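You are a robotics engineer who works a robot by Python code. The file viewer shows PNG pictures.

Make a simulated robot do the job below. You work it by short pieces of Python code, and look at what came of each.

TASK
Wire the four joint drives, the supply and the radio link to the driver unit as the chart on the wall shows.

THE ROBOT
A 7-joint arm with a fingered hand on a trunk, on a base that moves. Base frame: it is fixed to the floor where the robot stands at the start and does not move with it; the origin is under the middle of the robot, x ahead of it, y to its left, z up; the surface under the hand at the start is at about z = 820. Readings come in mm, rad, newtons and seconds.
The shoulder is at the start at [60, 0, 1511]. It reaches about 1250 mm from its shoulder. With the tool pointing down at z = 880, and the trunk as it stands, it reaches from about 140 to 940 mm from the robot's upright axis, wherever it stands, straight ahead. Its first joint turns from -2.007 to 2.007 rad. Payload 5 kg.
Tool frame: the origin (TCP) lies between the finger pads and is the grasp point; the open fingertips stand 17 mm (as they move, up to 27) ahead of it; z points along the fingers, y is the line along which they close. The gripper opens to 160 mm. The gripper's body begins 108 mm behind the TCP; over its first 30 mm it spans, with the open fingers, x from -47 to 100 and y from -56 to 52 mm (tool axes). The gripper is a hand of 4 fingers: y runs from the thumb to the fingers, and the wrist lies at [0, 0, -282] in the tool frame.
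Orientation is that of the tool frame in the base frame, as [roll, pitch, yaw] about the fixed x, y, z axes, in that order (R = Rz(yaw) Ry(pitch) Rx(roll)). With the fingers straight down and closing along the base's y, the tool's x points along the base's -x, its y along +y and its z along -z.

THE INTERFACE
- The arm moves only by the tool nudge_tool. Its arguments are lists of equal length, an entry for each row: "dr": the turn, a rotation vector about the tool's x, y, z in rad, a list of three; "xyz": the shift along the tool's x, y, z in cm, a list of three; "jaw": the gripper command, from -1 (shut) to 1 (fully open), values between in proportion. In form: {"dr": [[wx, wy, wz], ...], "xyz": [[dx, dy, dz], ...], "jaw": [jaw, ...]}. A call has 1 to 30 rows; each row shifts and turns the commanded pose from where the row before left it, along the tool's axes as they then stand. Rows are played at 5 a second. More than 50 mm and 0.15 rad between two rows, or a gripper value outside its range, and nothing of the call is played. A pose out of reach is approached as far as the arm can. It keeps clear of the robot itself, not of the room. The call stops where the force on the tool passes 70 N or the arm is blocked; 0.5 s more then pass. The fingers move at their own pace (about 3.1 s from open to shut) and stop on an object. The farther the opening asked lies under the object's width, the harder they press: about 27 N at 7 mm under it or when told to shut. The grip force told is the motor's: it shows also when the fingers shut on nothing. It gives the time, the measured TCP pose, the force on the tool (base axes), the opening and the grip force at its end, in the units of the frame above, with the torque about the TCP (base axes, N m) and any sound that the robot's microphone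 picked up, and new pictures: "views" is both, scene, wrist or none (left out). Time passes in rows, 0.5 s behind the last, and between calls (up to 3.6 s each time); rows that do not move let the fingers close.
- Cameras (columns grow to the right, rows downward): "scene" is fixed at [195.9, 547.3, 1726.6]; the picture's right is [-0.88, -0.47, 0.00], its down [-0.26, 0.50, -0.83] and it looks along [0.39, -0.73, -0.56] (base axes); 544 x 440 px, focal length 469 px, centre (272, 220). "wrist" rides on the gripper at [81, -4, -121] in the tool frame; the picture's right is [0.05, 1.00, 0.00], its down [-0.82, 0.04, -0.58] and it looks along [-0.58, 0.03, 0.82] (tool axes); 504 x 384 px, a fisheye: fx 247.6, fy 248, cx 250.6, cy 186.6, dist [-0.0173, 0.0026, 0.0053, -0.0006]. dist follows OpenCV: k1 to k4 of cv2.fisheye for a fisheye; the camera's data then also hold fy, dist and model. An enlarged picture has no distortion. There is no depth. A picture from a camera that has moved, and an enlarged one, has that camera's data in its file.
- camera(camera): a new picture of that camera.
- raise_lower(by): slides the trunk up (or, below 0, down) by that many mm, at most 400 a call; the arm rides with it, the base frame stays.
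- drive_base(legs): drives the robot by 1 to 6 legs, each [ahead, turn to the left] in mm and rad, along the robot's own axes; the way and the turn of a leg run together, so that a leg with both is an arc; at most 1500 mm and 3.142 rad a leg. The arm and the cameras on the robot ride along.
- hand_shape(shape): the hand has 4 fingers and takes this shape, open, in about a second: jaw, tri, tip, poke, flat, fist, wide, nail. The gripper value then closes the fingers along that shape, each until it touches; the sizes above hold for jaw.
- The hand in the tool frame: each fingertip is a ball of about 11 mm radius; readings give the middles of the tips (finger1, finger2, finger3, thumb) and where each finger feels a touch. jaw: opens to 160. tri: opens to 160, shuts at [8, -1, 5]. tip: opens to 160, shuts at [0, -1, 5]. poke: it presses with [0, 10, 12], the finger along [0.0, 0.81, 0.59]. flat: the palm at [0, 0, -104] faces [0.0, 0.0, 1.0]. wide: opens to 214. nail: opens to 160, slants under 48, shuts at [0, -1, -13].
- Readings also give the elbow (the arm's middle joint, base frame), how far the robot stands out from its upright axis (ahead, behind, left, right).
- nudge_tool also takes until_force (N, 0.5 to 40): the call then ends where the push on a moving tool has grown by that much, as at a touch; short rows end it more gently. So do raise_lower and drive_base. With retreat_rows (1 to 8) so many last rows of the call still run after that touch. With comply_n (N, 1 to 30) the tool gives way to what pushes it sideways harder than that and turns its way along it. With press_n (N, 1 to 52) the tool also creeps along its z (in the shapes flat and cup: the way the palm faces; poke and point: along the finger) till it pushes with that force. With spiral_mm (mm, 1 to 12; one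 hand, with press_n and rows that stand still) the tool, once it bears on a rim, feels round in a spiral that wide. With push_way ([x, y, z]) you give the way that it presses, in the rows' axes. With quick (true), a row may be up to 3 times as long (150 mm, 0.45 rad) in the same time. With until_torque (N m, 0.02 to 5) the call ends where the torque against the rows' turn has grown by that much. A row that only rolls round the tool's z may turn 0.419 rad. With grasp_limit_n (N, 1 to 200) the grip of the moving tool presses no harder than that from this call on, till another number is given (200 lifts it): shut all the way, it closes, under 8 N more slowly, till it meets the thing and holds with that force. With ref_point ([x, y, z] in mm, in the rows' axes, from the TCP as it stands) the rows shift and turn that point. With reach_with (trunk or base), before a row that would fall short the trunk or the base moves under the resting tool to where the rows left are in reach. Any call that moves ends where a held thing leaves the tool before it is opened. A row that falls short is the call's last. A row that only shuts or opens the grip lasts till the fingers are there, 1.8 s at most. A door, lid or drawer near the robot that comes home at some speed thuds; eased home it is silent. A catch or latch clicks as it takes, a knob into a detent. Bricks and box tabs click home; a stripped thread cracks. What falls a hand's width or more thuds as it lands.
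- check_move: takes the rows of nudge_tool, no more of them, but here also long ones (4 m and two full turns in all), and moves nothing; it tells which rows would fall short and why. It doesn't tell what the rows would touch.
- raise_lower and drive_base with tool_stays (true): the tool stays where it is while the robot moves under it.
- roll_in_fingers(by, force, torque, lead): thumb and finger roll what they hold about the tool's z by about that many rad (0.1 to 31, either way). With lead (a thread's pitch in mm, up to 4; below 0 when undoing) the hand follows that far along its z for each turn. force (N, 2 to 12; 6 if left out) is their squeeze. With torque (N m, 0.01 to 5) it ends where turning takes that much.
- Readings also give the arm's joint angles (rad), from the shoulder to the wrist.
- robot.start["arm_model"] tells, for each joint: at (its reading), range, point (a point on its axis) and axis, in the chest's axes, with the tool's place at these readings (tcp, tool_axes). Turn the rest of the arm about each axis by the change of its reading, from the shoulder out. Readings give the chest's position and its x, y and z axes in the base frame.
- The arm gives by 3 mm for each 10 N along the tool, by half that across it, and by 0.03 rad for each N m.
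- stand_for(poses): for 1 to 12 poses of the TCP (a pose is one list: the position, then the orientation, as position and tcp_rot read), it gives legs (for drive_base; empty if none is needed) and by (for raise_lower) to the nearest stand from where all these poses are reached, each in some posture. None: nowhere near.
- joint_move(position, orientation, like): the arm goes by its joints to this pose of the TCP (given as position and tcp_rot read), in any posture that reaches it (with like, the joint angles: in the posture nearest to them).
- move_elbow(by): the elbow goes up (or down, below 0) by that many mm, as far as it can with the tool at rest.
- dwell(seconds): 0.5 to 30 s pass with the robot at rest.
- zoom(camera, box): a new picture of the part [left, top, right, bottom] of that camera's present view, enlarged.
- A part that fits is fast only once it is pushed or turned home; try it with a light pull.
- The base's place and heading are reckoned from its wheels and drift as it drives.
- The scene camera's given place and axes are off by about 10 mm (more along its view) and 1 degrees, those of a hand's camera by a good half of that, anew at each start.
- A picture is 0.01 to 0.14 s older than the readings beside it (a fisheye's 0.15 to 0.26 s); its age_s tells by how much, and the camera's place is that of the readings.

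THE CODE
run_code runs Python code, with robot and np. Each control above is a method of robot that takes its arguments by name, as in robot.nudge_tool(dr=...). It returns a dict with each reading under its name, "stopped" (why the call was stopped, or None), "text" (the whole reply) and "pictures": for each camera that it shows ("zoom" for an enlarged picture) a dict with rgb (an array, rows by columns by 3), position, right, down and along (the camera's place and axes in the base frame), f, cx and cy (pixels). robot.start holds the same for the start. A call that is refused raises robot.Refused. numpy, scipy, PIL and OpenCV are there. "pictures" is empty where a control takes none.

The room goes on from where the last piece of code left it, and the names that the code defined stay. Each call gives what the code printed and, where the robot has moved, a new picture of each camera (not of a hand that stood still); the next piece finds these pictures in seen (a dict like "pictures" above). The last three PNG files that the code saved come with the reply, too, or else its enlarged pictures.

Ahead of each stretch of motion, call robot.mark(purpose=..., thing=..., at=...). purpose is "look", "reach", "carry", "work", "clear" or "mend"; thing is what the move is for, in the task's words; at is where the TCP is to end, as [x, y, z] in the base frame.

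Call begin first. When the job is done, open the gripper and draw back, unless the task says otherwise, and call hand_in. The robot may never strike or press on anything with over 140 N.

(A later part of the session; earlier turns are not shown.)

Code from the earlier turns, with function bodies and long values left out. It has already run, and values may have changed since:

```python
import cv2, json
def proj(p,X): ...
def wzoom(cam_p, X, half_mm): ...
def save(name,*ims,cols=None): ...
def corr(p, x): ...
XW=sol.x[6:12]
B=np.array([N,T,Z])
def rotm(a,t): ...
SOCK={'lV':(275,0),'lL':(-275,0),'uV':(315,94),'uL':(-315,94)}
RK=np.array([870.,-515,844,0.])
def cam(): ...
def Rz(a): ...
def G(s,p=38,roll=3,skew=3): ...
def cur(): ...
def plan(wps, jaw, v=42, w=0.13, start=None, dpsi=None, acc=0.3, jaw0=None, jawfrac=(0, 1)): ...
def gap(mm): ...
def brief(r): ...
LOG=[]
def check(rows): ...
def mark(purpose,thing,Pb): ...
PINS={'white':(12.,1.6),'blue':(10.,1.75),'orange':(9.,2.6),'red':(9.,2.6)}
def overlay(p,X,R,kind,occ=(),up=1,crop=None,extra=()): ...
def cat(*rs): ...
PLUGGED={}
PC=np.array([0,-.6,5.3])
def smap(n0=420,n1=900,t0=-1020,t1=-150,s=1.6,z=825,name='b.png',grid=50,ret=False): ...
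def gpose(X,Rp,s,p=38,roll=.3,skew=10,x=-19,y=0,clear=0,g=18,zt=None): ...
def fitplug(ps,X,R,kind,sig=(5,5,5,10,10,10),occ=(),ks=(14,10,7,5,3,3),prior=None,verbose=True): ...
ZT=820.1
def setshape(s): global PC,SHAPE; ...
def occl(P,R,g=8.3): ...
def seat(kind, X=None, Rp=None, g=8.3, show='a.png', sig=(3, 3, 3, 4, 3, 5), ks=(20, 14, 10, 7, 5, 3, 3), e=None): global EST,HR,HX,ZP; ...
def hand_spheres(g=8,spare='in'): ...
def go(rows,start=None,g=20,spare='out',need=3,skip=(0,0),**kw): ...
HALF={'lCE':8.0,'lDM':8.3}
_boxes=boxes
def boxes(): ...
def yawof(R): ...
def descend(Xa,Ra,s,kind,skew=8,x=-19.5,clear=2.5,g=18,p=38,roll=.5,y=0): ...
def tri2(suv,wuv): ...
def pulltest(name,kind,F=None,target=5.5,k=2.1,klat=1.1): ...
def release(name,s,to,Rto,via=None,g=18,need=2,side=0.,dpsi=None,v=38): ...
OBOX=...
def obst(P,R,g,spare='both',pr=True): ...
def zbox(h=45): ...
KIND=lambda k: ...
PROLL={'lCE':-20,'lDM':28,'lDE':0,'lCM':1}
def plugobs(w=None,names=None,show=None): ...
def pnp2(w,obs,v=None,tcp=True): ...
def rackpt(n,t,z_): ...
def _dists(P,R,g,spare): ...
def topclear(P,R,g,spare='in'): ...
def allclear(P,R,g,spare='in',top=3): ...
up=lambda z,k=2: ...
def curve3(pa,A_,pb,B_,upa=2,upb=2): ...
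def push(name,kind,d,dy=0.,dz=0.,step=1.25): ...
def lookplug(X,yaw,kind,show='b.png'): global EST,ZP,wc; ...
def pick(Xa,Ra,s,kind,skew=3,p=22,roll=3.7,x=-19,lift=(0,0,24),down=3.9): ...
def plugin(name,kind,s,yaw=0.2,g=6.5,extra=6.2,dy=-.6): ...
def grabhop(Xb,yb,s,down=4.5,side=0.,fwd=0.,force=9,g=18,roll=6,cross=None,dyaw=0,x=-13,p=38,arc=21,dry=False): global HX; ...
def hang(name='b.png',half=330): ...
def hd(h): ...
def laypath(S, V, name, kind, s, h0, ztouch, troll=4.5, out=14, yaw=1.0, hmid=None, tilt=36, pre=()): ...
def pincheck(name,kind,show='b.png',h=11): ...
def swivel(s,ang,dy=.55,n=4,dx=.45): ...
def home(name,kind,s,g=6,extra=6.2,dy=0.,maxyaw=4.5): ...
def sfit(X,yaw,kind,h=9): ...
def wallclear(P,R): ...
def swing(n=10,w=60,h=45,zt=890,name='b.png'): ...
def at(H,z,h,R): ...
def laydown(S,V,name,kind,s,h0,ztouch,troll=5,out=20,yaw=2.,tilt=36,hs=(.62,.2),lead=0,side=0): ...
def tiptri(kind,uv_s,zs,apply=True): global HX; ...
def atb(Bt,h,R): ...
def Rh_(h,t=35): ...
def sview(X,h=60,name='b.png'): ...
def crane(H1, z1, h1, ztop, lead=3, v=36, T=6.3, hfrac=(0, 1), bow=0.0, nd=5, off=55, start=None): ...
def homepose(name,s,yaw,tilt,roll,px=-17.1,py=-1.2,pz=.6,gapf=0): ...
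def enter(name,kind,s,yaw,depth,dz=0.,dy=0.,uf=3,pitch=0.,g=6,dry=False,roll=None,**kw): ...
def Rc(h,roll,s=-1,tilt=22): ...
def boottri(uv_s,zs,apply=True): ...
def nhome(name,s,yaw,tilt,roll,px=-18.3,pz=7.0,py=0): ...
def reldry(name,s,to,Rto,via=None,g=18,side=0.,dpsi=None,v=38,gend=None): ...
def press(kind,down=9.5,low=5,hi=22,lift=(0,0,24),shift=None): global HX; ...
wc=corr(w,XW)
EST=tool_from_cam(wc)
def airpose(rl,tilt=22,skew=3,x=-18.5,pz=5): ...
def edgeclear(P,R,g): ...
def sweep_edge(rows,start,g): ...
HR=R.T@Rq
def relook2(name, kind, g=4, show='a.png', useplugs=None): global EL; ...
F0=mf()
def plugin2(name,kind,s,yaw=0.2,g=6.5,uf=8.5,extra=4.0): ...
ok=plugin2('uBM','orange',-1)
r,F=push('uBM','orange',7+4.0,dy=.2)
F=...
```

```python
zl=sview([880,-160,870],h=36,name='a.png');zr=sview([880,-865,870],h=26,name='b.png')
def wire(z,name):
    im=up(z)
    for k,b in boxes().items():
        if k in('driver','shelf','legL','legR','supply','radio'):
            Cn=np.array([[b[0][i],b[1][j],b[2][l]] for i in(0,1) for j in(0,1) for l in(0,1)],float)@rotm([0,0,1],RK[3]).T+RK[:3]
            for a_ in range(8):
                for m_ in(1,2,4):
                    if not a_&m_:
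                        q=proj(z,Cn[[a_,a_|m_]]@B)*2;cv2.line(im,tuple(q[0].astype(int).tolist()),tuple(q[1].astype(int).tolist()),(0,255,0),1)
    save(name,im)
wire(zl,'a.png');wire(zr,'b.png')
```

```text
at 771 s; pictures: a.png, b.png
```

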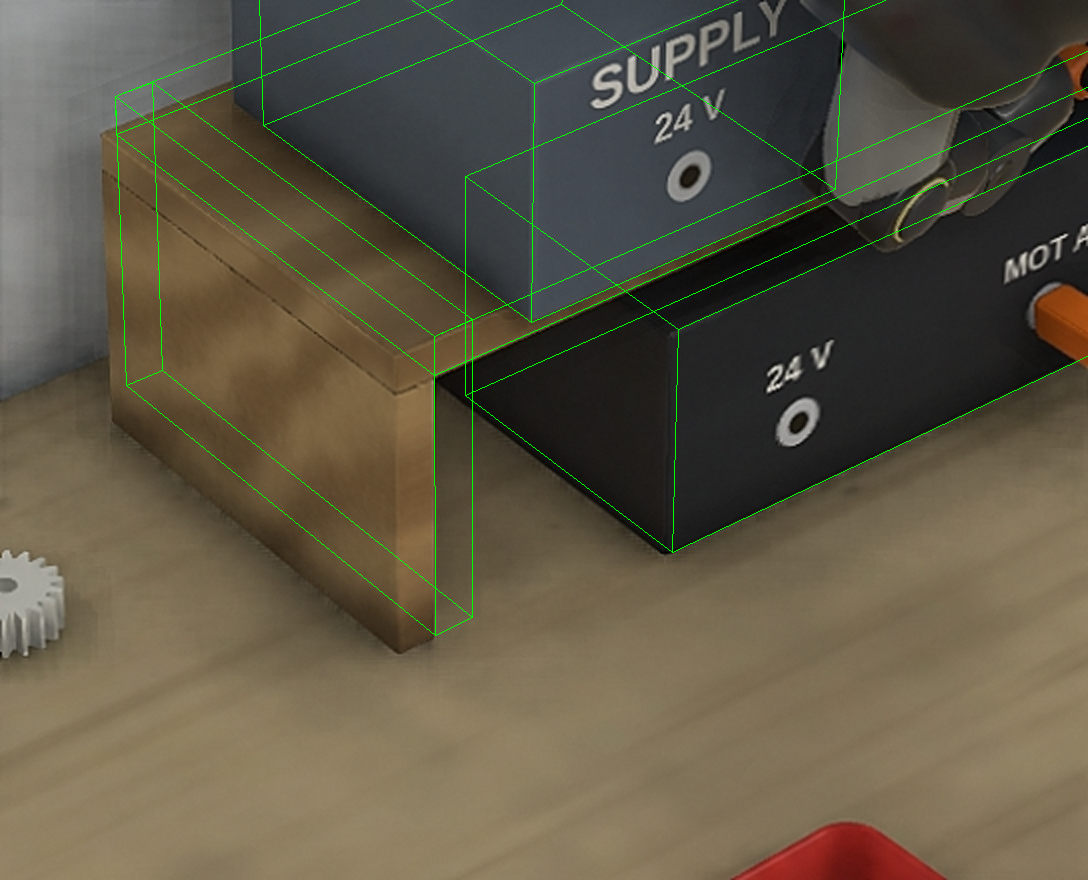

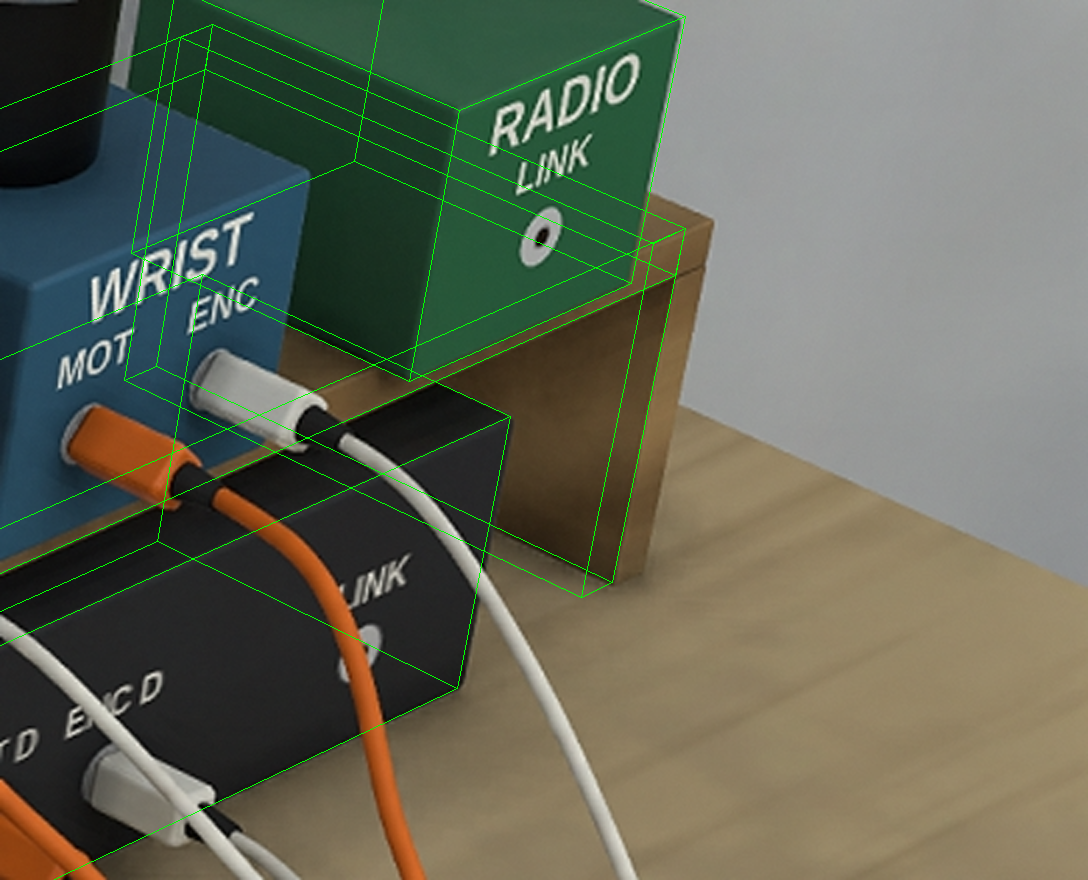

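```python
def boxes():
    bx=_boxes()
    bx.update(driver=((0,100),(-320,320),(-24,47.7)),shelf=((10,150),(-400,400),(58,70)),legL=((10,150),(388,400),(-24,70)),legR=((10,150),(-400,-388),(-24,70)))
    for k in PLUGGED:
        t,z_=SOCK[k];h=HALF.get(k,7.)*.93;bx['P'+k]=((-26,0),(t-h,t+h),(z_-h,z_+h))
    return bx
for nm_,s in(('lV',1),('lL',-1)):
  for tilt in (24,28,32):
    for roll in (5,7,9):
      for yaw in (1,4):
        print(nm_,'nail tilt',tilt,'roll',roll,'yaw',yaw,allclear(*nhome(nm_,s,yaw,tilt,roll),6.5,top=4))
setshape('tip')
for nm_,s in(('lV',1),('lL',-1)):
  for tilt in (28,35,40):
    for roll in (4,7):
      for yaw in (2,6):
        print(nm_,'tip tilt',tilt,'roll',roll,'yaw',yaw,allclear(*homepose(nm_,s,yaw,tilt,roll,px=-18.5,py=0),6,top=4))
setshape('nail')
```

```text
lV nail tilt 24 roll 5 yaw 1 spare/supply -1.3, sparenail/table -0.9, box/supply 0.7, spare/table 1.9
lV nail tilt 24 roll 5 yaw 4 sparenail/table -0.9, box/supply 0.1, spare/table 1.9, spare/supply 2.2
lV nail tilt 24 roll 7 yaw 1 spare/supply -2.3, palm/PuBM 1.6, box/supply 1.7, spare/shelf 2.4
lV nail tilt 24 roll 7 yaw 4 palm/PuBM 0.0, box/supply 0.9, spare/supply 1.4, sparenail/table 2.8
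lV nail tilt 24 roll 9 yaw 1 spare/supply -2.7, palm/PuBM -2.2, spare/shelf 1.3, palm/BuBM 1.4
lV nail tilt 24 roll 9 yaw 4 palm/PuBM -4.0, palm/BuBM 0.7, spare/supply 0.8, box/supply 3.0
lV nail tilt 28 roll 5 yaw 1 sparenail/table -2.3, spare/table 0.6, spare/supply 1.7, spare/shelf 5.4
lV nail tilt 28 roll 5 yaw 4 sparenail/table -2.3, spare/table 0.6, th/driver 5.1, spare/supply 5.4
lV nail tilt 28 roll 7 yaw 1 spare/supply 1.1, sparenail/table 1.4, spare/table 4.0, spare/shelf 4.2
lV nail tilt 28 roll 7 yaw 4 sparenail/table 1.4, palm/PuBM 2.8, palm/BuBM 3.8, spare/table 4.0
lV nail tilt 28 roll 9 yaw 1 spare/supply -0.4, palm/BuBM 0.8, palm/PuBM 2.1, spare/shelf 3.5
lV nail tilt 28 roll 9 yaw 4 palm/PuBM -0.6, palm/BuBM -0.3, spare/supply 2.8, sparenail/table 5.1
lV nail tilt 32 roll 5 yaw 1 sparenail/table -3.5, spare/table -0.7, spare/supply 5.0, th/driver 6.0
lV nail tilt 32 roll 5 yaw 4 sparenail/table -3.5, spare/table -0.7, th/driver 5.1, thnail/driver 6.1
lV nail tilt 32 roll 7 yaw 1 sparenail/table 0.2, spare/table 2.8, spare/supply 3.2, palm/BuBM 5.5
lV nail tilt 32 roll 7 yaw 4 sparenail/table 0.2, spare/table 2.8, palm/BuBM 3.4, th/driver 5.1
lV nail tilt 32 roll 9 yaw 1 palm/BuBM 1.6, spare/supply 1.8, sparenail/table 3.8, spare/shelf 4.1
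lV nail tilt 32 roll 9 yaw 4 palm/BuBM -0.6, sparenail/table 3.8, palm/PuBM 4.7, th/driver 5.1
lL nail tilt 24 roll 5 yaw 1 spare/radio -1.3, sparenail/table -0.9, spare/table 1.9, spare/shelf 4.0
lL nail tilt 24 roll 5 yaw 4 sparenail/table -0.9, spare/table 1.9, spare/radio 2.2, palm/PuWE 4.1
lL nail tilt 24 roll 7 yaw 1 spare/radio -2.3, palm/PuWE 1.6, spare/shelf 2.4, sparenail/table 2.8
lL nail tilt 24 roll 7 yaw 4 palm/PuWE 0.0, spare/radio 1.4, sparenail/table 2.8, palm/BuWE 4.9
lL nail tilt 24 roll 9 yaw 1 spare/radio -2.7, palm/PuWE -2.2, spare/shelf 1.3, palm/BuWE 1.4
lL nail tilt 24 roll 9 yaw 4 palm/PuWE -4.0, palm/BuWE 0.7, spare/radio 0.8, th/driver 5.0
lL nail tilt 28 roll 5 yaw 1 sparenail/table -2.3, spare/table 0.6, spare/radio 1.7, spare/shelf 5.4
lL nail tilt 28 roll 5 yaw 4 sparenail/table -2.3, spare/table 0.6, th/driver 5.1, spare/radio 5.4
lL nail tilt 28 roll 7 yaw 1 spare/radio 1.1, sparenail/table 1.4, spare/table 4.0, spare/shelf 4.2
lL nail tilt 28 roll 7 yaw 4 sparenail/table 1.4, palm/PuWE 2.8, palm/BuWE 3.8, spare/table 4.0
lL nail tilt 28 roll 9 yaw 1 spare/radio -0.4, palm/BuWE 0.8, palm/PuWE 2.1, spare/shelf 3.5
lL nail tilt 28 roll 9 yaw 4 palm/PuWE -0.6, palm/BuWE -0.3, spare/radio 2.8, sparenail/table 5.1
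lL nail tilt 32 roll 5 yaw 1 sparenail/table -3.5, spare/table -0.7, spare/radio 5.0, th/driver 6.0
lL nail tilt 32 roll 5 yaw 4 sparenail/table -3.5, spare/table -0.7, th/driver 5.1, thnail/driver 6.1
lL nail tilt 32 roll 7 yaw 1 sparenail/table 0.2, spare/table 2.8, spare/radio 3.2, palm/BuWE 5.5
lL nail tilt 32 roll 7 yaw 4 sparenail/table 0.2, spare/table 2.8, palm/BuWE 3.4, th/driver 5.1
lL nail tilt 32 roll 9 yaw 1 palm/BuWE 1.6, spare/radio 1.8, sparenail/table 3.8, spare/shelf 4.1
lL nail tilt 32 roll 9 yaw 4 palm/BuWE -0.6, sparenail/table 3.8, palm/PuWE 4.7, th/driver 5.1
lV tip tilt 28 roll 4 yaw 2 thnail/driver 4.5, th/driver 5.8, sparenail/table 5.9, f2nail/driver 6.7
lV tip tilt 28 roll 4 yaw 6 thnail/driver 3.4, th/driver 4.7, sparenail/table 5.9, f2nail/driver 7.6
lV tip tilt 28 roll 7 yaw 2 thnail/driver 4.5, spare/supply 5.3, th/driver 5.8, f2nail/driver 6.7
lV tip tilt 28 roll 7 yaw 6 thnail/driver 3.5, th/driver 4.7, thnail/table 7.1, f2nail/driver 7.6
lV tip tilt 35 roll 4 yaw 2 sparenail/table 2.7, thnail/driver 3.6, spare/table 5.7, f2nail/driver 5.8
lV tip tilt 35 roll 4 yaw 6 thnail/driver 2.5, sparenail/table 2.7, th/driver 4.8, spare/table 5.7
lV tip tilt 35 roll 7 yaw 2 thnail/driver 3.6, f2nail/driver 5.8, th/driver 5.8, thnail/table 7.2
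lV tip tilt 35 roll 7 yaw 6 thnail/driver 2.6, th/driver 4.8, f2nail/driver 6.7, thnail/table 7.2
lV tip tilt 40 roll 4 yaw 2 sparenail/table 0.7, thnail/driver 3.1, spare/table 3.5, f2nail/driver 5.2
lV tip tilt 40 roll 4 yaw 6 sparenail/table 0.7, thnail/driver 2.0, spare/table 3.5, th/driver 4.9
lV tip tilt 40 roll 7 yaw 2 thnail/driver 3.1, f2nail/driver 5.2, th/driver 5.9, sparenail/table 6.1
lV tip tilt 40 roll 7 yaw 6 thnail/driver 2.1, th/driver 4.9, sparenail/table 6.1, f2nail/driver 6.2
lL tip tilt 28 roll 4 yaw 2 thnail/driver 4.5, th/driver 5.8, sparenail/table 5.9, f2nail/driver 6.7
lL tip tilt 28 roll 4 yaw 6 thnail/driver 3.4, th/driver 4.7, sparenail/table 5.9, f2nail/driver 7.6
lL tip tilt 28 roll 7 yaw 2 thnail/driver 4.5, spare/radio 5.3, th/driver 5.8, f2nail/driver 6.7
lL tip tilt 28 roll 7 yaw 6 thnail/driver 3.5, th/driver 4.7, thnail/table 7.1, f2nail/driver 7.6
lL tip tilt 35 roll 4 yaw 2 sparenail/table 2.7, thnail/driver 3.6, spare/table 5.7, f2nail/driver 5.8
lL tip tilt 35 roll 4 yaw 6 thnail/driver 2.5, sparenail/table 2.7, th/driver 4.8, spare/table 5.7
lL tip tilt 35 roll 7 yaw 2 thnail/driver 3.6, f2nail/driver 5.8, th/driver 5.8, thnail/table 7.2
lL tip tilt 35 roll 7 yaw 6 thnail/driver 2.6, th/driver 4.8, f2nail/driver 6.7, thnail/table 7.2
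lL tip tilt 40 roll 4 yaw 2 sparenail/table 0.7, thnail/driver 3.1, spare/table 3.5, f2nail/driver 5.2
lL tip tilt 40 roll 4 yaw 6 sparenail/table 0.7, thnail/driver 2.0, spare/table 3.5, th/driver 4.9
lL tip tilt 40 roll 7 yaw 2 thnail/driver 3.1, f2nail/driver 5.2, th/driver 5.9, sparenail/table 6.1
lL tip tilt 40 roll 7 yaw 6 thnail/driver 2.1, th/driver 4.9, sparenail/table 6.1, f2nail/driver 6.2
at 771 s; pictures: none, as the robot has not moved
```

```python
zb=sview([553,-172,826],h=14,name='b.png')
XO,RO,oa=sfit(np.array([533.,-169]),-83,'blue');XI,RI,ob=sfit(np.array([577.,-189]),-76,'blue');save('a.png',oa,ob)
setshape('tip')
for p_,sk in((38,3),(34,3),(34,-3),(38,8)):
    P,R=gpose(XO,RO,-1,p=p_,roll=.5,skew=sk,x=-19,clear=-1,zt=ZT);print(p_,sk,P,allclear(P,R,18,'out'));obst(P,R,18,'out')
    C,rr,nm=hand_spheres(18,'out');W=C@R.T+P;Q=(W-XI)@RI
    dd=np.array([np.linalg.norm(np.maximum(np.abs(Q-[-12.8,0,0])-[12.8,6.5,6.5],0),axis=1)-rr,np.linalg.norm(np.maximum(np.abs(Q-[-45,0,0])-[20,3,3],0),axis=1)-rr]);print('   twin',dd.min(1))
    Rt=Rz(-78)@G(-1,p_,6,0);Pp=np.r_[XI[:2],ZT+13+6.5+0]+RI@np.array([-13,0,0])-Rt@PC;obst(Pp,Rt,8,'in')
setshape('nail')
for l in LOG[-400:]:
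    if l.get('shape')=='tip' and l['finger_gap']>12 and l['t']>560: print(l['t'],l['finger_gap'],l['fingertips'][1],l['fingertips'][3])
```

```text
plug [ 530.5 -164.1  826.6] rpy [  1.6  -0.  -82.6] rms 0.16 sd [0.13 0.18 0.2  0.77 0.33 0.22]
plug [ 573.9 -183.5  826.6] rpy [  1.6   0.  -78.3] rms 0.17 sd [0.14 0.19 0.2  0.77 0.33 0.22]
38 3 [ 527.3 -142.1  839.8] thnail/table -0.3, f2nail/table 1.1, th/table 3.4
   things: th/tray 12.6, thnail/disc 133.7, palm/board 140.5
   twin [8.8 2.1]
   things: th/tray -10.9, spare/disc 102.5, palm/board 145.7
34 3 [ 527.3 -142.4  840.1] thnail/table -0.3, f2nail/table 1.0, th/table 3.5
   things: th/tray 14.2, thnail/disc 134.1, palm/board 148.3
   twin [8.8 2.2]
   things: th/tray -9.7, spare/disc 101.1, palm/board 154.4
34 -3 [ 527.  -142.5  840.1] thnail/table -0.3, f2nail/table 1.0, th/table 3.5
   things: th/tray 16.9, thnail/disc 136.5, palm/board 150.9
   twin [9.8 2.1]
   things: th/tray -9.7, spare/disc 101.1, palm/board 154.4
38 8 [ 527.6 -142.   839.8] thnail/table -0.3, f2nail/table 1.1, th/table 3.4
   things: th/tray 10.6, thnail/disc 131.9, box/board 139.0
   twin [7.4 2.2]
   things: th/tray -10.9, spare/disc 102.5, palm/board 145.7
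577.4 19.0 [-0.3, 19.9, 6.0] [0.2, -21.9, 4.1]
656.7 16.8 [0.1, 16.0, 4.7] [0.3, -19.9, 2.2]
658.2 17.8 [-0.6, 18.9, 7.3] [0.2, -22.2, 3.8]
700.7 19.7 [-0.1, 19.7, 5.6] [-1.1, -22.5, 3.6]
at 771 s; pictures: b.png, a.png
```

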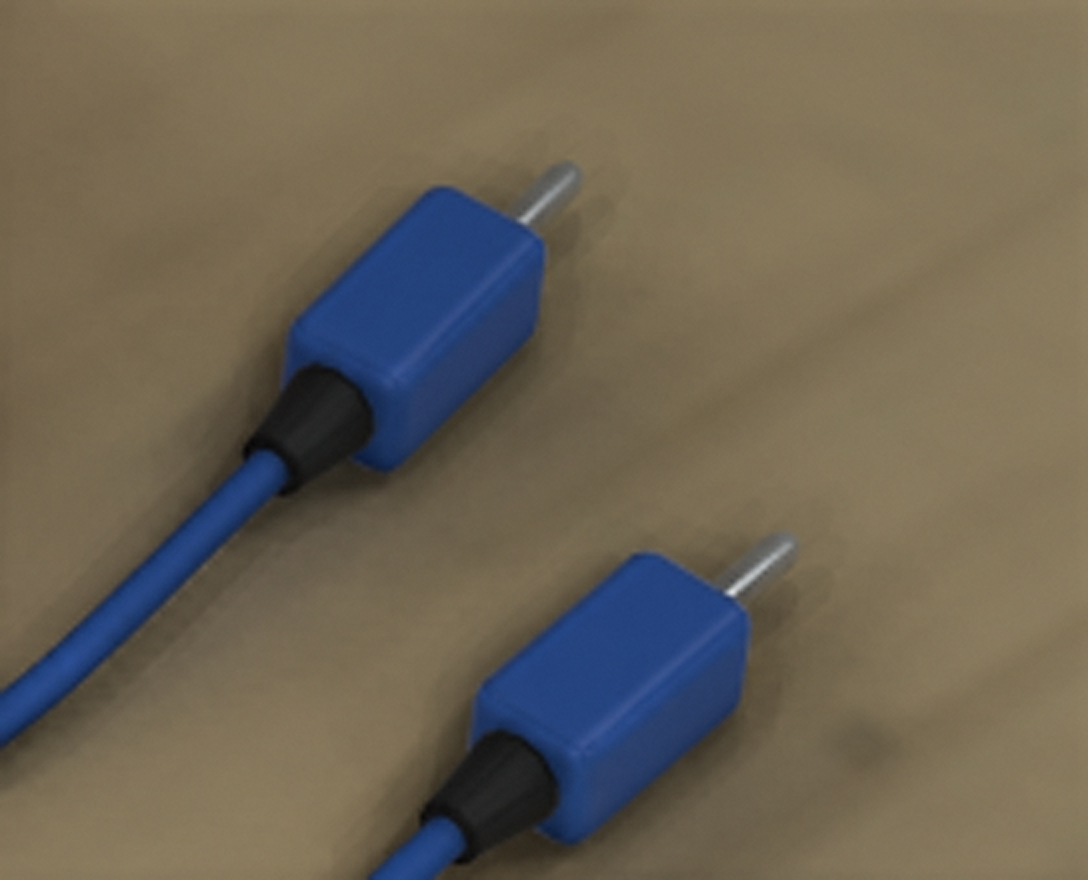

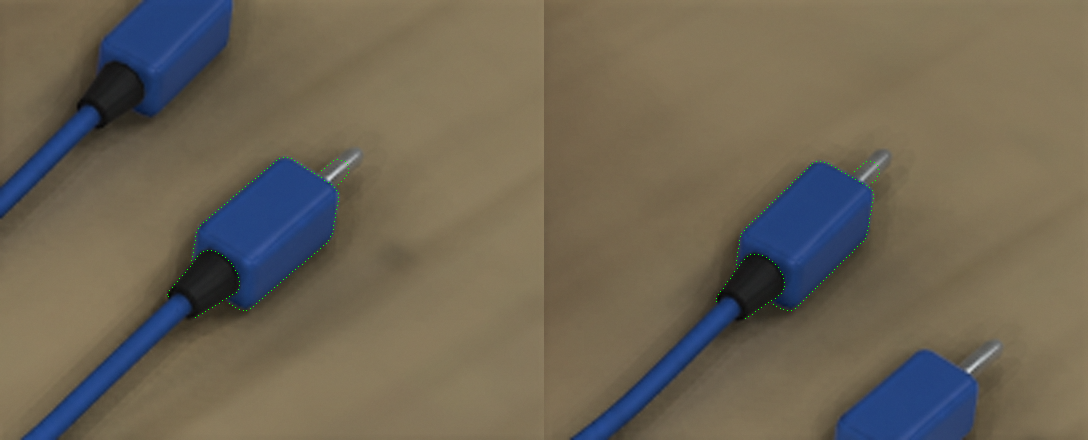

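```python
PINS['blue']=(13.9,1.7)
z=sview([640,-110,840],h=32,name='a.png');im=up(z)
for zz,(n0,n1,t0,t1) in((858,(605,742,-148,-48)),(820,(605,742,-148,-48))):
    q=proj(z,np.array([[n0,t0,zz],[n0,t1,zz],[n1,t1,zz],[n1,t0,zz]],float)@B)*2;cv2.polylines(im,[q.astype(np.int32)],True,(0,255,0),1)
save('a.png',im)
setshape('tip')
for yw in (-78,-90,-100,-108):
  for p_ in (30,35):
    Rt=Rz(yw)@G(-1,p_,4.5,0);Pp=np.r_[XI[:2],ZT+13+6.5+0]+RI@np.array([-12,0,0])-Rt@PC;print(yw,p_,allclear(Pp,Rt,8,'in',top=2),end='');obst(Pp,Rt,8,'in')
setshape('nail')
```

```text
-78 30 sparenail/table 0.5, thnail/table 2.4   things: th/tray -7.5, spare/disc 99.0, palm/board 164.7
-78 35 sparenail/table -1.7, spare/table 1.2   things: th/tray -9.0, spare/disc 100.5, palm/board 154.5
-90 30 sparenail/table 0.5, thnail/table 2.4   things: th/tray -6.3, thnail/disc 105.0, box/board 155.9
-90 35 sparenail/table -1.7, spare/table 1.2   things: th/tray -8.7, thnail/disc 104.4, box/board 144.8
-100 30 sparenail/table 0.5, thnail/table 2.4   things: th/tray -1.3, thnail/disc 102.0, box/board 154.1
-100 35 sparenail/table -1.7, spare/table 1.2   things: th/tray -4.0, thnail/disc 101.4, box/board 142.4
-108 30 sparenail/table 0.5, thnail/table 2.4   things: th/tray 3.6, thnail/disc 100.0, box/board 156.5
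-108 35 sparenail/table -1.7, spare/table 1.2   things: th/tray 1.0, thnail/disc 99.4, box/board 144.8
at 771 s; pictures: a.png
```

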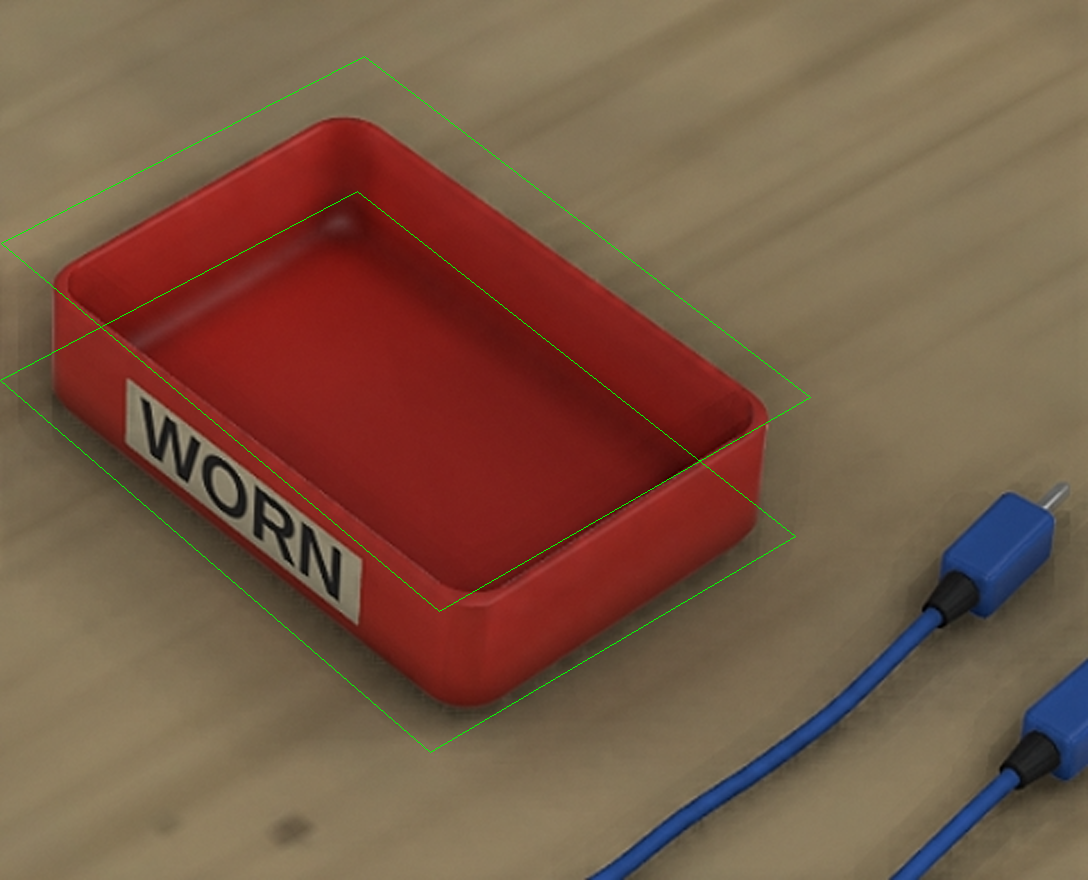

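```python
OBOX['tray']=((606,740),(-146,-53),(820,852))
XO,RO,oa=sfit(XO,-82.6,'blue');XI,RI,ob=sfit(XI,-78.3,'blue')
Rm=Rz(-35)@G(-1,20,12,0);Pm=np.array([690.,-250,1005])
r=release('uBM',-1,Pm,Rm,via=[(np.array([790.,-305,1000]),None)],g=18,need=-1,dpsi='short')
THING='blue plug for LINK';setshape('tip')
Ph,Rh=gpose(XO,RO,-1,p=35,roll=.5,skew=3,x=-19,clear=46,zt=ZT);mark('reach',THING,Ph)
LAST=robot.hand_shape(shape='tip');brief(LAST)
rows=plan([(Ph+[35,-18,50],None),(Ph,Rh)],gap(18),v=21,w=.09,dpsi='short');print(len(rows['dr']))
r=go(rows,g=18,need=3)
XO2,RO2=lookplug(XO,yawof(RO),'blue',show='b.png')
ZA=corr(wzoom(wc,B.T@(XI-13*RI[:,0]),38),XW);XI2,RI2=fitplug([ZA],XI,RI,'blue',sig=(4,4,.5,2,1,4),occ=occl(*EST,18),ks=(28,20,14,10,7,5,3,3));save('a.png',overlay(ZA,XI2,RI2,'blue'))
```

```text
plug [ 530.6 -164.1  826.6] rpy [  1.6  -0.1 -82.6] rms 0.15 sd [0.13 0.18 0.2  0.77 0.3  0.19]
plug [ 573.9 -183.5  826.6] rpy [  1.7  -0.1 -78.3] rms 0.15 sd [0.14 0.18 0.2  0.77 0.29 0.19]
path clearance [0, 0, 4, 18, 39, 64, 85, 105, 125, 136, 142, 146] things min 139 at row 0
t 774.1 P [ 689.6 -250.6 1005.9] psi 147.1 F [-0.2  0.2 -0.8] gap 18.8 0.0 q [ 0.56  1.13  1.05  2.24  1.39 -1.25  0.48] ch 1352.9 stopped: None
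   > joints allow a turn about the tool's z of: [2.618, -3.491]
t 775.0 P [ 689.7 -250.7 1005.9] psi 147.1 F [0.3 0.3 0.3] gap 157.8 0.2 q [ 0.56  1.13  1.05  2.24  1.39 -1.25  0.48] ch 1352.9 stopped: None
14
path clearance [150, 158, 155, 149, 142, 134, 125, 114, 103, 91, 76, 62, 52, 47] things min 52 at row 13
t 778.3 P [ 526.2 -141.   887.3] psi 94.6 F [0.  0.1 0. ] gap 19.4 2.4 q [ 0.15  1.47  0.91  2.27  1.4  -1.59  1.87] ch 1351.5 stopped: None
   > joints allow a turn about the tool's z of: [1.222, -4.887]
plug [ 530.  -162.8  826.5] rpy [  0.5   0.3 -83. ] z by length 824.7 tool z cam/read 886.0 887.3
plug [ 573.1 -182.2  826.6] rpy [ -0.2   0.  -78.4] rms 0.17 sd [0.1  0.13 0.47 0.71 0.74 0.21]
at 778 s; pictures: scene, wrist, b.png, a.png
```

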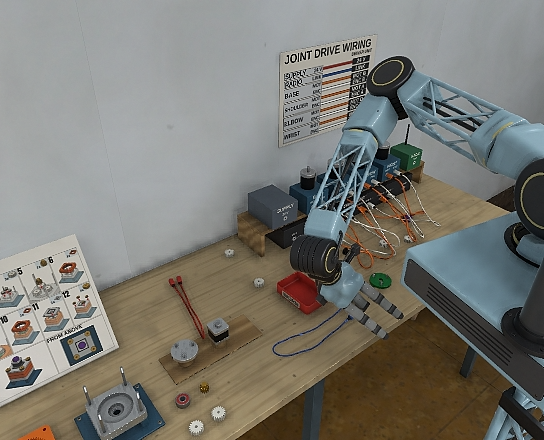

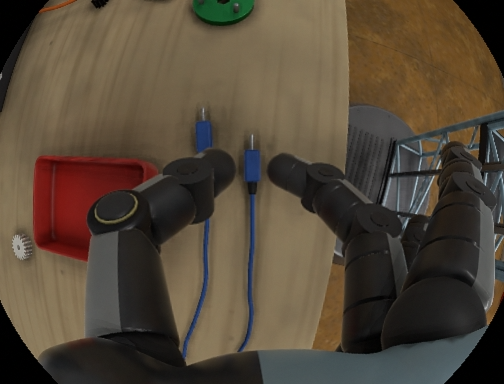

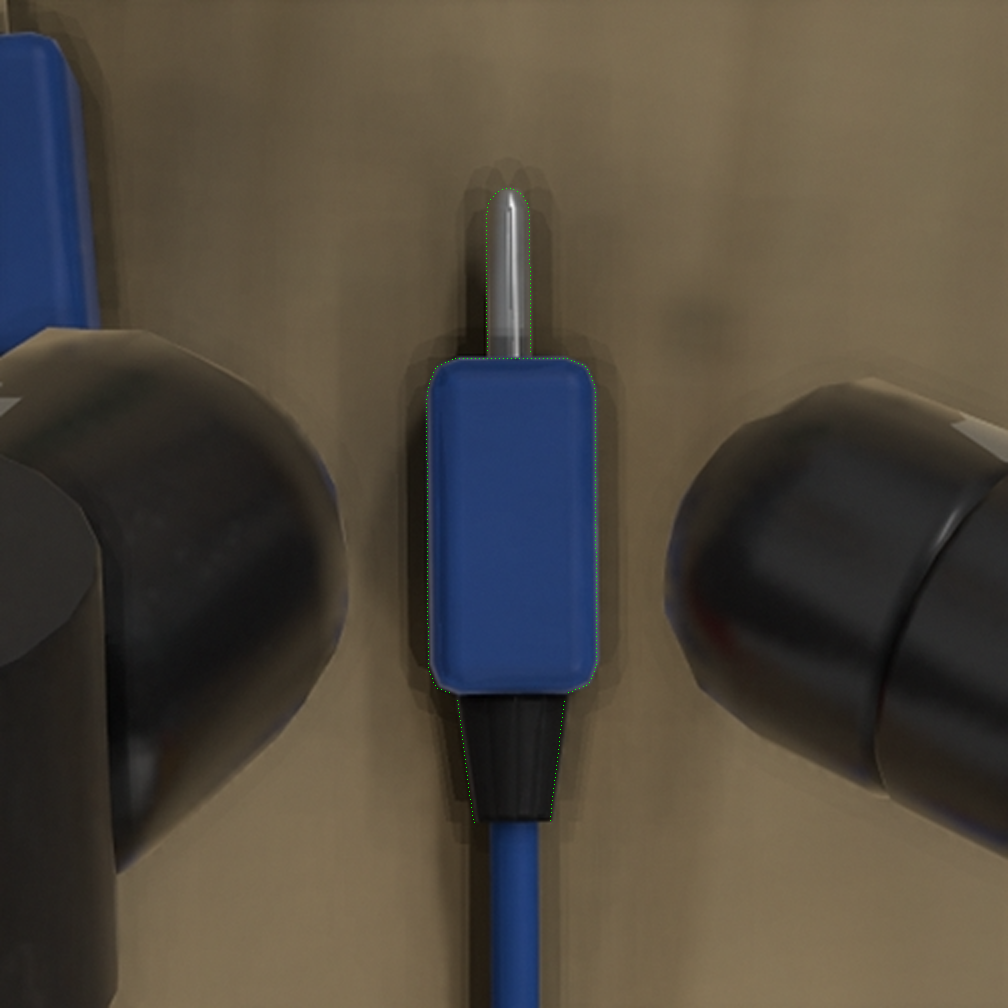

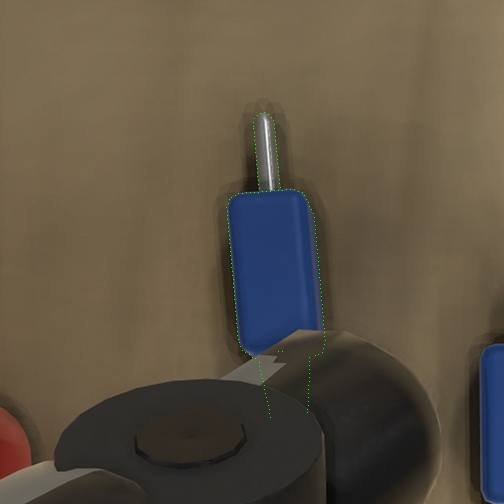

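```python
Xa=np.r_[XO2[:2],826.6];mark('reach',THING,Xa)
X,Rp=descend(Xa,Rz(-83),-1,'blue',skew=3,p=35,roll=.5,x=-18.8)
```

```text
path clearance [41, 32, 17, 8, 3] things min 23 at row 4
t 779.8 P [ 527.3 -142.2  843.7] psi 94.2 F [-0.4  0.2 -0.1] gap 17.2 0.0 q [ 0.13  1.54  0.85  2.21  1.33 -1.57  1.88] ch 1356.7 stopped: None
   > joints allow a turn about the tool's z of: [1.222, -4.887]
plug [ 529.3 -165.   827.1] rpy [  1.4   0.4 -82.6] | pinch in plug axes [-19.6   0.5  11.6] tool y in plug axes (skew,roll) 3.3 2.2 tilt 35.1 | tool [ 526.3 -142.6  843.3]
at 780 s; pictures: scene, wrist, a.png
```

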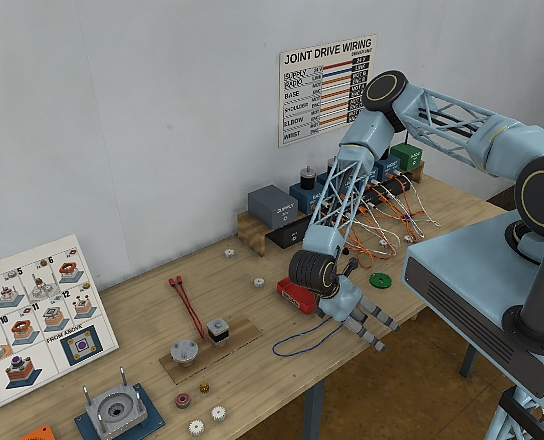

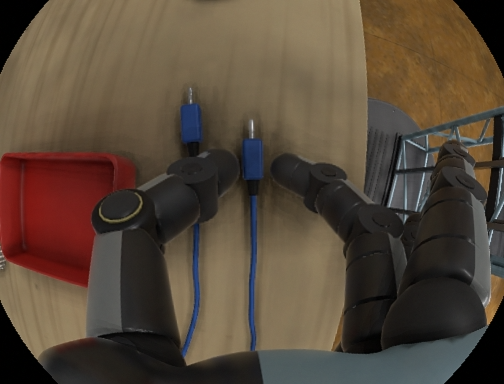

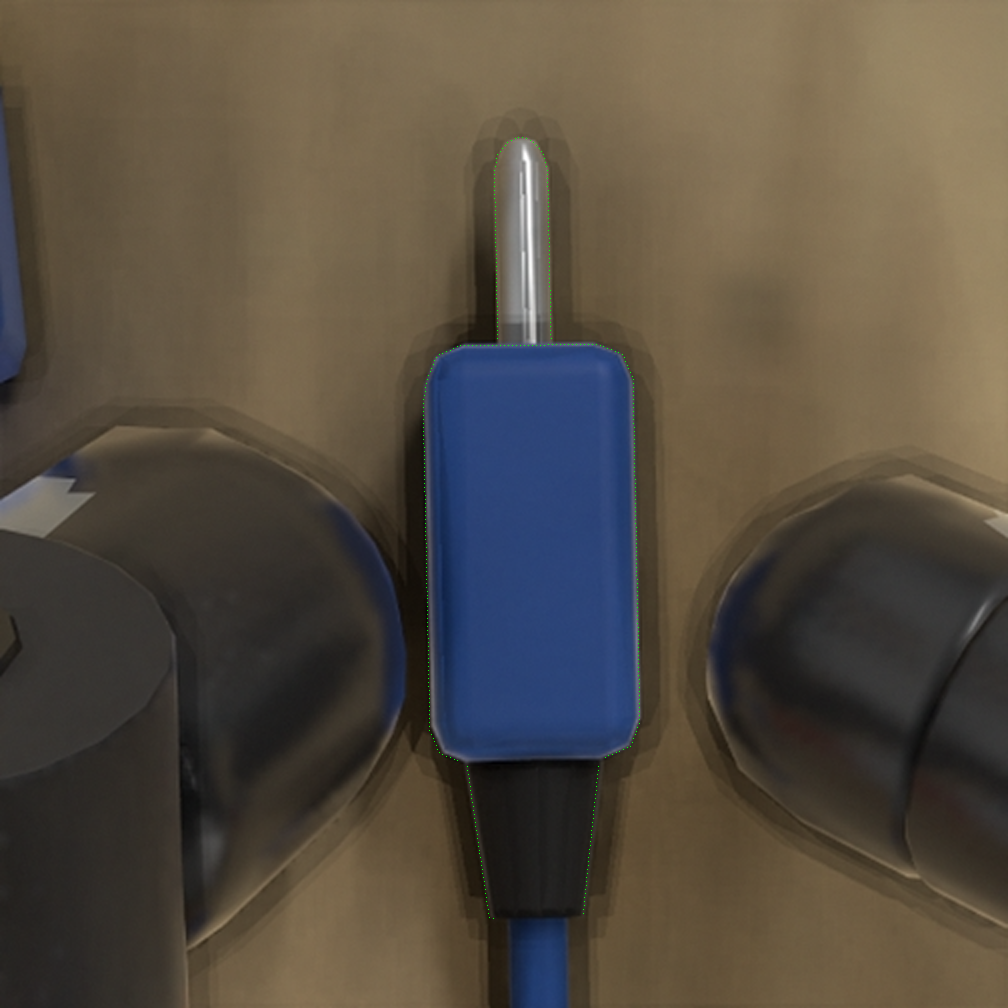

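```python
w=cam();wc=corr(w,XW);ZA=corr(wzoom(wc,B.T@(XI2-13*RI2[:,0]),32),XW);XI3,RI3=fitplug([ZA],XI2,RI2,'blue',sig=(4,4,.5,2,1,4),occ=occl(*EST,18),ks=(20,14,10,7,5,3,3))
r=grabhop(XI3,-78.4,-1,down=4.7,fwd=1.0,roll=6,p=34,cross=-19,x=-12.5)
X,Rp=seat('blue',g=7,sig=(3,3,3,6,4,6),ks=(24,14,10,7,5,3,3));obst(*EST,8,'in');obst(EST[0]-[0,0,10],EST[1],8,'in')
```

```text
plug [ 572.6 -184.3  826.7] rpy [ -1.    0.2 -78.4] rms 0.19 sd [0.1  0.12 0.39 0.68 0.66 0.17]
path clearance [1, -2, -2, -2, 4, 14, 19, 19, 17, 13, 13] things min 10 at row 9
pinch x -18.613891281437933 | at pedestal sparenail/table 10.4, thnail/table 11.0, spare/table 13.1
t 783.0 P [ 569.5 -168.7  854.8] psi 84.2 F [-0.3  0.5  0.4] gap 6.9 3.7 q [ 0.25  1.51  0.91  2.08  1.5  -1.53  1.74] ch 1353.5 stopped: None
   > touch: [-, [-1.5, 5.8, 7.1], -, [-1.9, -7.5, 8.3]]
   > joints allow a turn about the tool's z of: [1.222, -4.712]
   wedge: f2 x -9 z 0 deg (r 7.6) | th x -11 z 22 deg (r 10.6)
plug [ 567.  -190.6  838.3] rpy [ -6.4   1.8 -95. ] | pinch in plug axes [-19.3   0.7  11.9] tool y in plug axes (skew,roll) 2.7 -0.8 tilt 35.6 | tool [ 570.9 -168.9  855.1]
   things: th/tray 10.2, thnail/disc 102.1, box/board 150.9
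   things: th/tray 3.7, thnail/disc 102.1, box/board 145.1
at 783 s; pictures: scene, wrist, a.png
```

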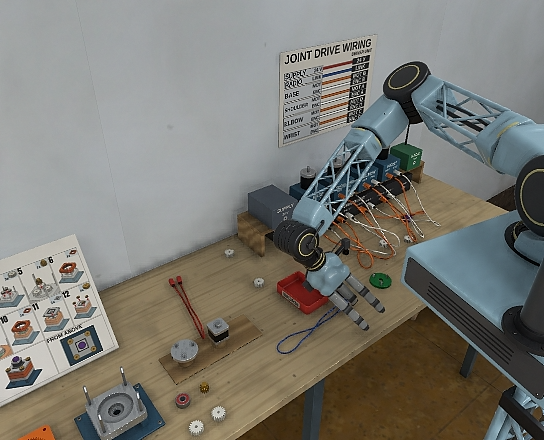

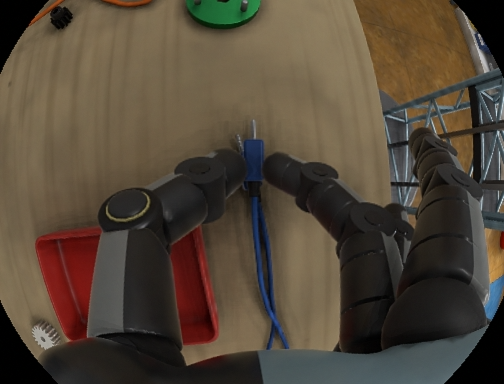

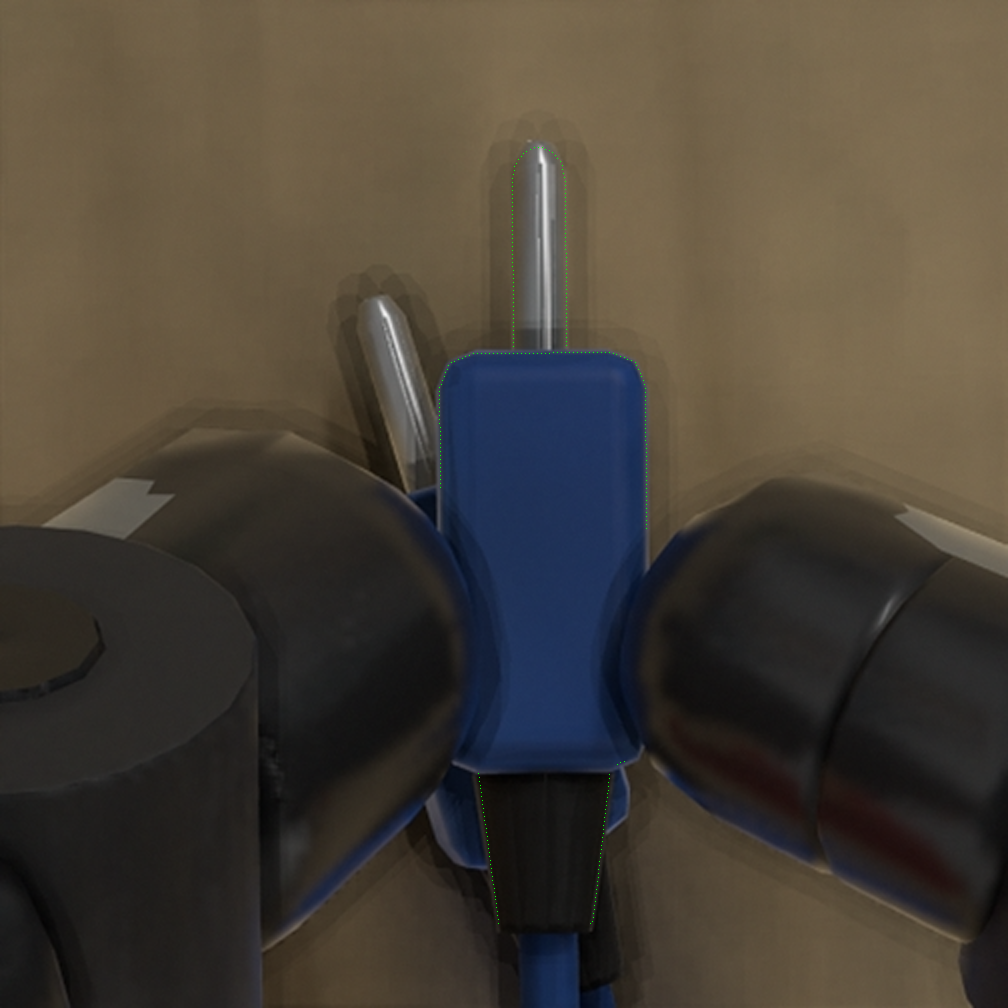

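```python
HX=PC-HR@np.array([-18.9,.6,9.5])
mark('work',THING+' (deepen the pinch)',cur()[0]+[1,0,-10])
X,Rp=press('blue',down=10.2,shift=(1.0,0))
```

```text
t 784.7 P [ 572.1 -169.1  845. ] psi 84.4 F [-0.4  0.6  0.7] gap 6.3 3.7 q [ 0.24  1.52  0.9   2.07  1.49 -1.52  1.74] ch 1353.4 stopped: None
   > touch: [-, [-0.5, 5.9, 4.4], -, [-0.1, -7.2, 4.6]]
   > joints allow a turn about the tool's z of: [1.222, -4.712]
   wedge: f2 x -13 z -21 deg (r 6.5) | th x -3 z 1 deg (r 8.4)
t 786.2 P [ 571.4 -168.6  870.3] psi 84.3 F [-0.1  0.3 -0.1] gap 4.8 9.9 q [ 0.26  1.49  0.93  2.1   1.52 -1.54  1.74] ch 1353.6 stopped: None
   > touch: [-, [-0.4, 5.5, 4.4], -, [-0.1, -7.8, 3.5]]
   > joints allow a turn about the tool's z of: [1.222, -4.712]
   wedge: f2 x -3 z -21 deg (r 4.5) | th x 1 z 6 deg (r 6.8)
[[29.7, 94.6, 4.3], [-0.2, 9.7, 6.0], [-30.0, 94.7, 3.9], [-0.2, -14.6, 2.8]]
plug [ 569.6 -190.   864.3] rpy [ -1.4   1.2 -94. ] | pinch in plug axes [-18.1   0.3   0.9] tool y in plug axes (skew,roll) 3.7 4.3 tilt 34.9 | tool [ 571.4 -169.1  870. ]
at 786 s; pictures: scene, wrist, a.png
```

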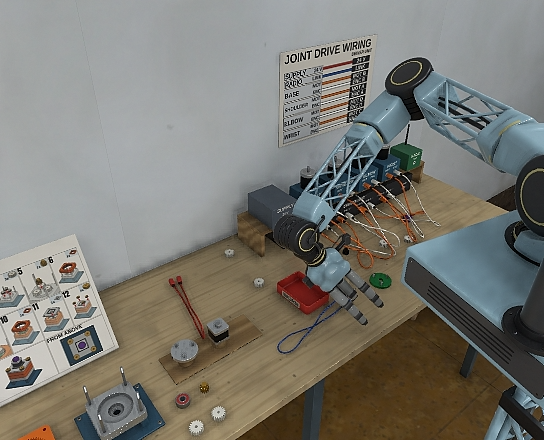

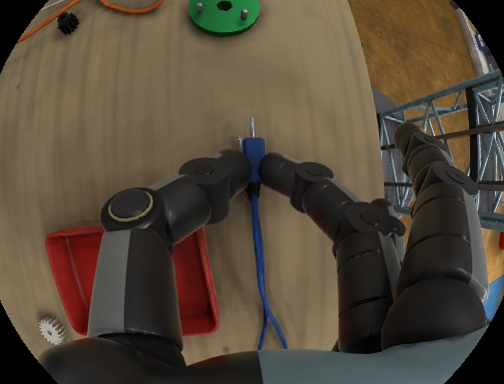

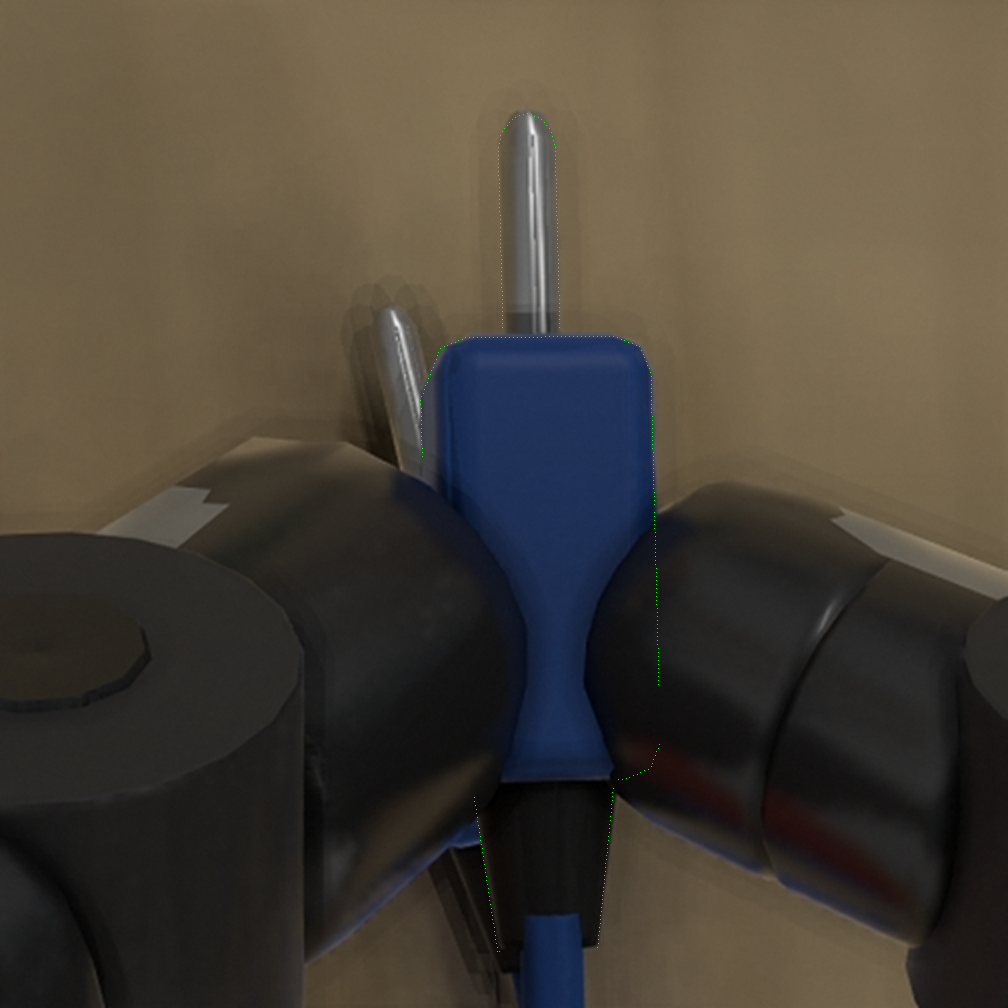

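```python
P0,R0=cur();h0=yawof(R0@HR);S_=np.array([550.,-548])
for h1,h2 in((-94,-80),(-120,-100),(-135,-120)):
    R1=Rz(h1-h0)@R0;Pt=at(np.array([570.,-178]),1305,h1,R1)
    a=plan([(P0+[-3,-8,110],None),(P0*.45+Pt*.55,None),(Pt,R1)],-1,v=34,acc=.22,dpsi='short')
    b,e=crane(S_,1330,h2,1385,lead=2,v=36,start=(Pt,R1))
    print(h1,h2);check(cat(a,b))
```

```text
19 rows, max step 35 mm 0.023 rad
-94 -80
36 rows: every row is in reach
fingertips at the last pose, as now bent (base frame): [[166.0, -772.0, 1358.0], [252.0, -775.0, 1331.0], [178.0, -724.0, 1324.0], [276.0, -781.0, 1331.0]]
19 rows, max step 35 mm 0.033 rad
-120 -100
36 rows: every row is in reach
fingertips at the last pose, as now bent (base frame): [[156.0, -732.0, 1358.0], [236.0, -764.0, 1331.0], [184.0, -690.0, 1324.0], [256.0, -777.0, 1331.0]]
19 rows, max step 35 mm 0.024 rad
-135 -120
36 rows: every row is in reach
fingertips at the last pose, as now bent (base frame): [[161.0, -690.0, 1358.0], [225.0, -748.0, 1331.0], [201.0, -661.0, 1324.0], [239.0, -767.0, 1331.0]]
at 786 s; pictures: scene, wrist
```

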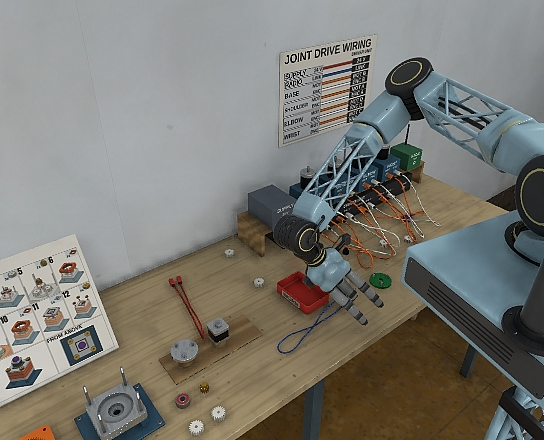

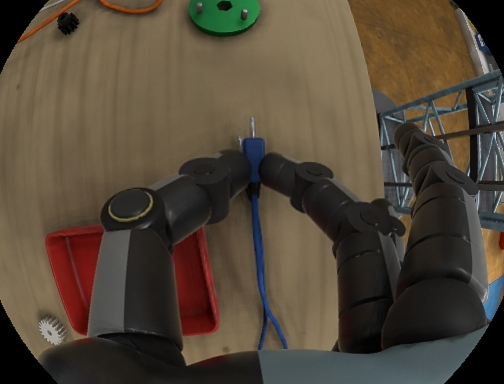

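```python
h1=-104;R1=Rz(h1-h0)@R0;Pt=at(np.array([568.,-180]),1290,h1,R1)
a=plan([(P0+[-5,-6,110],None),(P0*.45+Pt*.55,None),(Pt,R1)],-1,v=34,acc=.22,dpsi='short');mark('carry',THING,Pt)
r=go(a,g=6,spare='in',need=3,grasp_limit_n=27)
hang('a.png');z=sview([570,-180,860],h=36)
```

```text
path clearance [34, 48, 69, 97, 129, 161, 192, 223, 255, 286, 311, 333, 354, 359, 359, 358, 358] things min 26 at row 0
t 790.1 P [ 555.8 -228.8 1293.6] psi 74.0 F [ 0.2  0.4 -0.2] gap 3.6 12.0 q [ 0.7   0.81  1.55  2.2   2.24 -1.74  1.43] ch 1353.4 stopped: None
   > touch: [-, [0.3, 5.6, 6.0], -, [-0.1, -6.8, 4.3]]
   > joints allow a turn about the tool's z of: [1.92, -4.538]
at 791 s; pictures: scene, wrist, a.png, b.png
```

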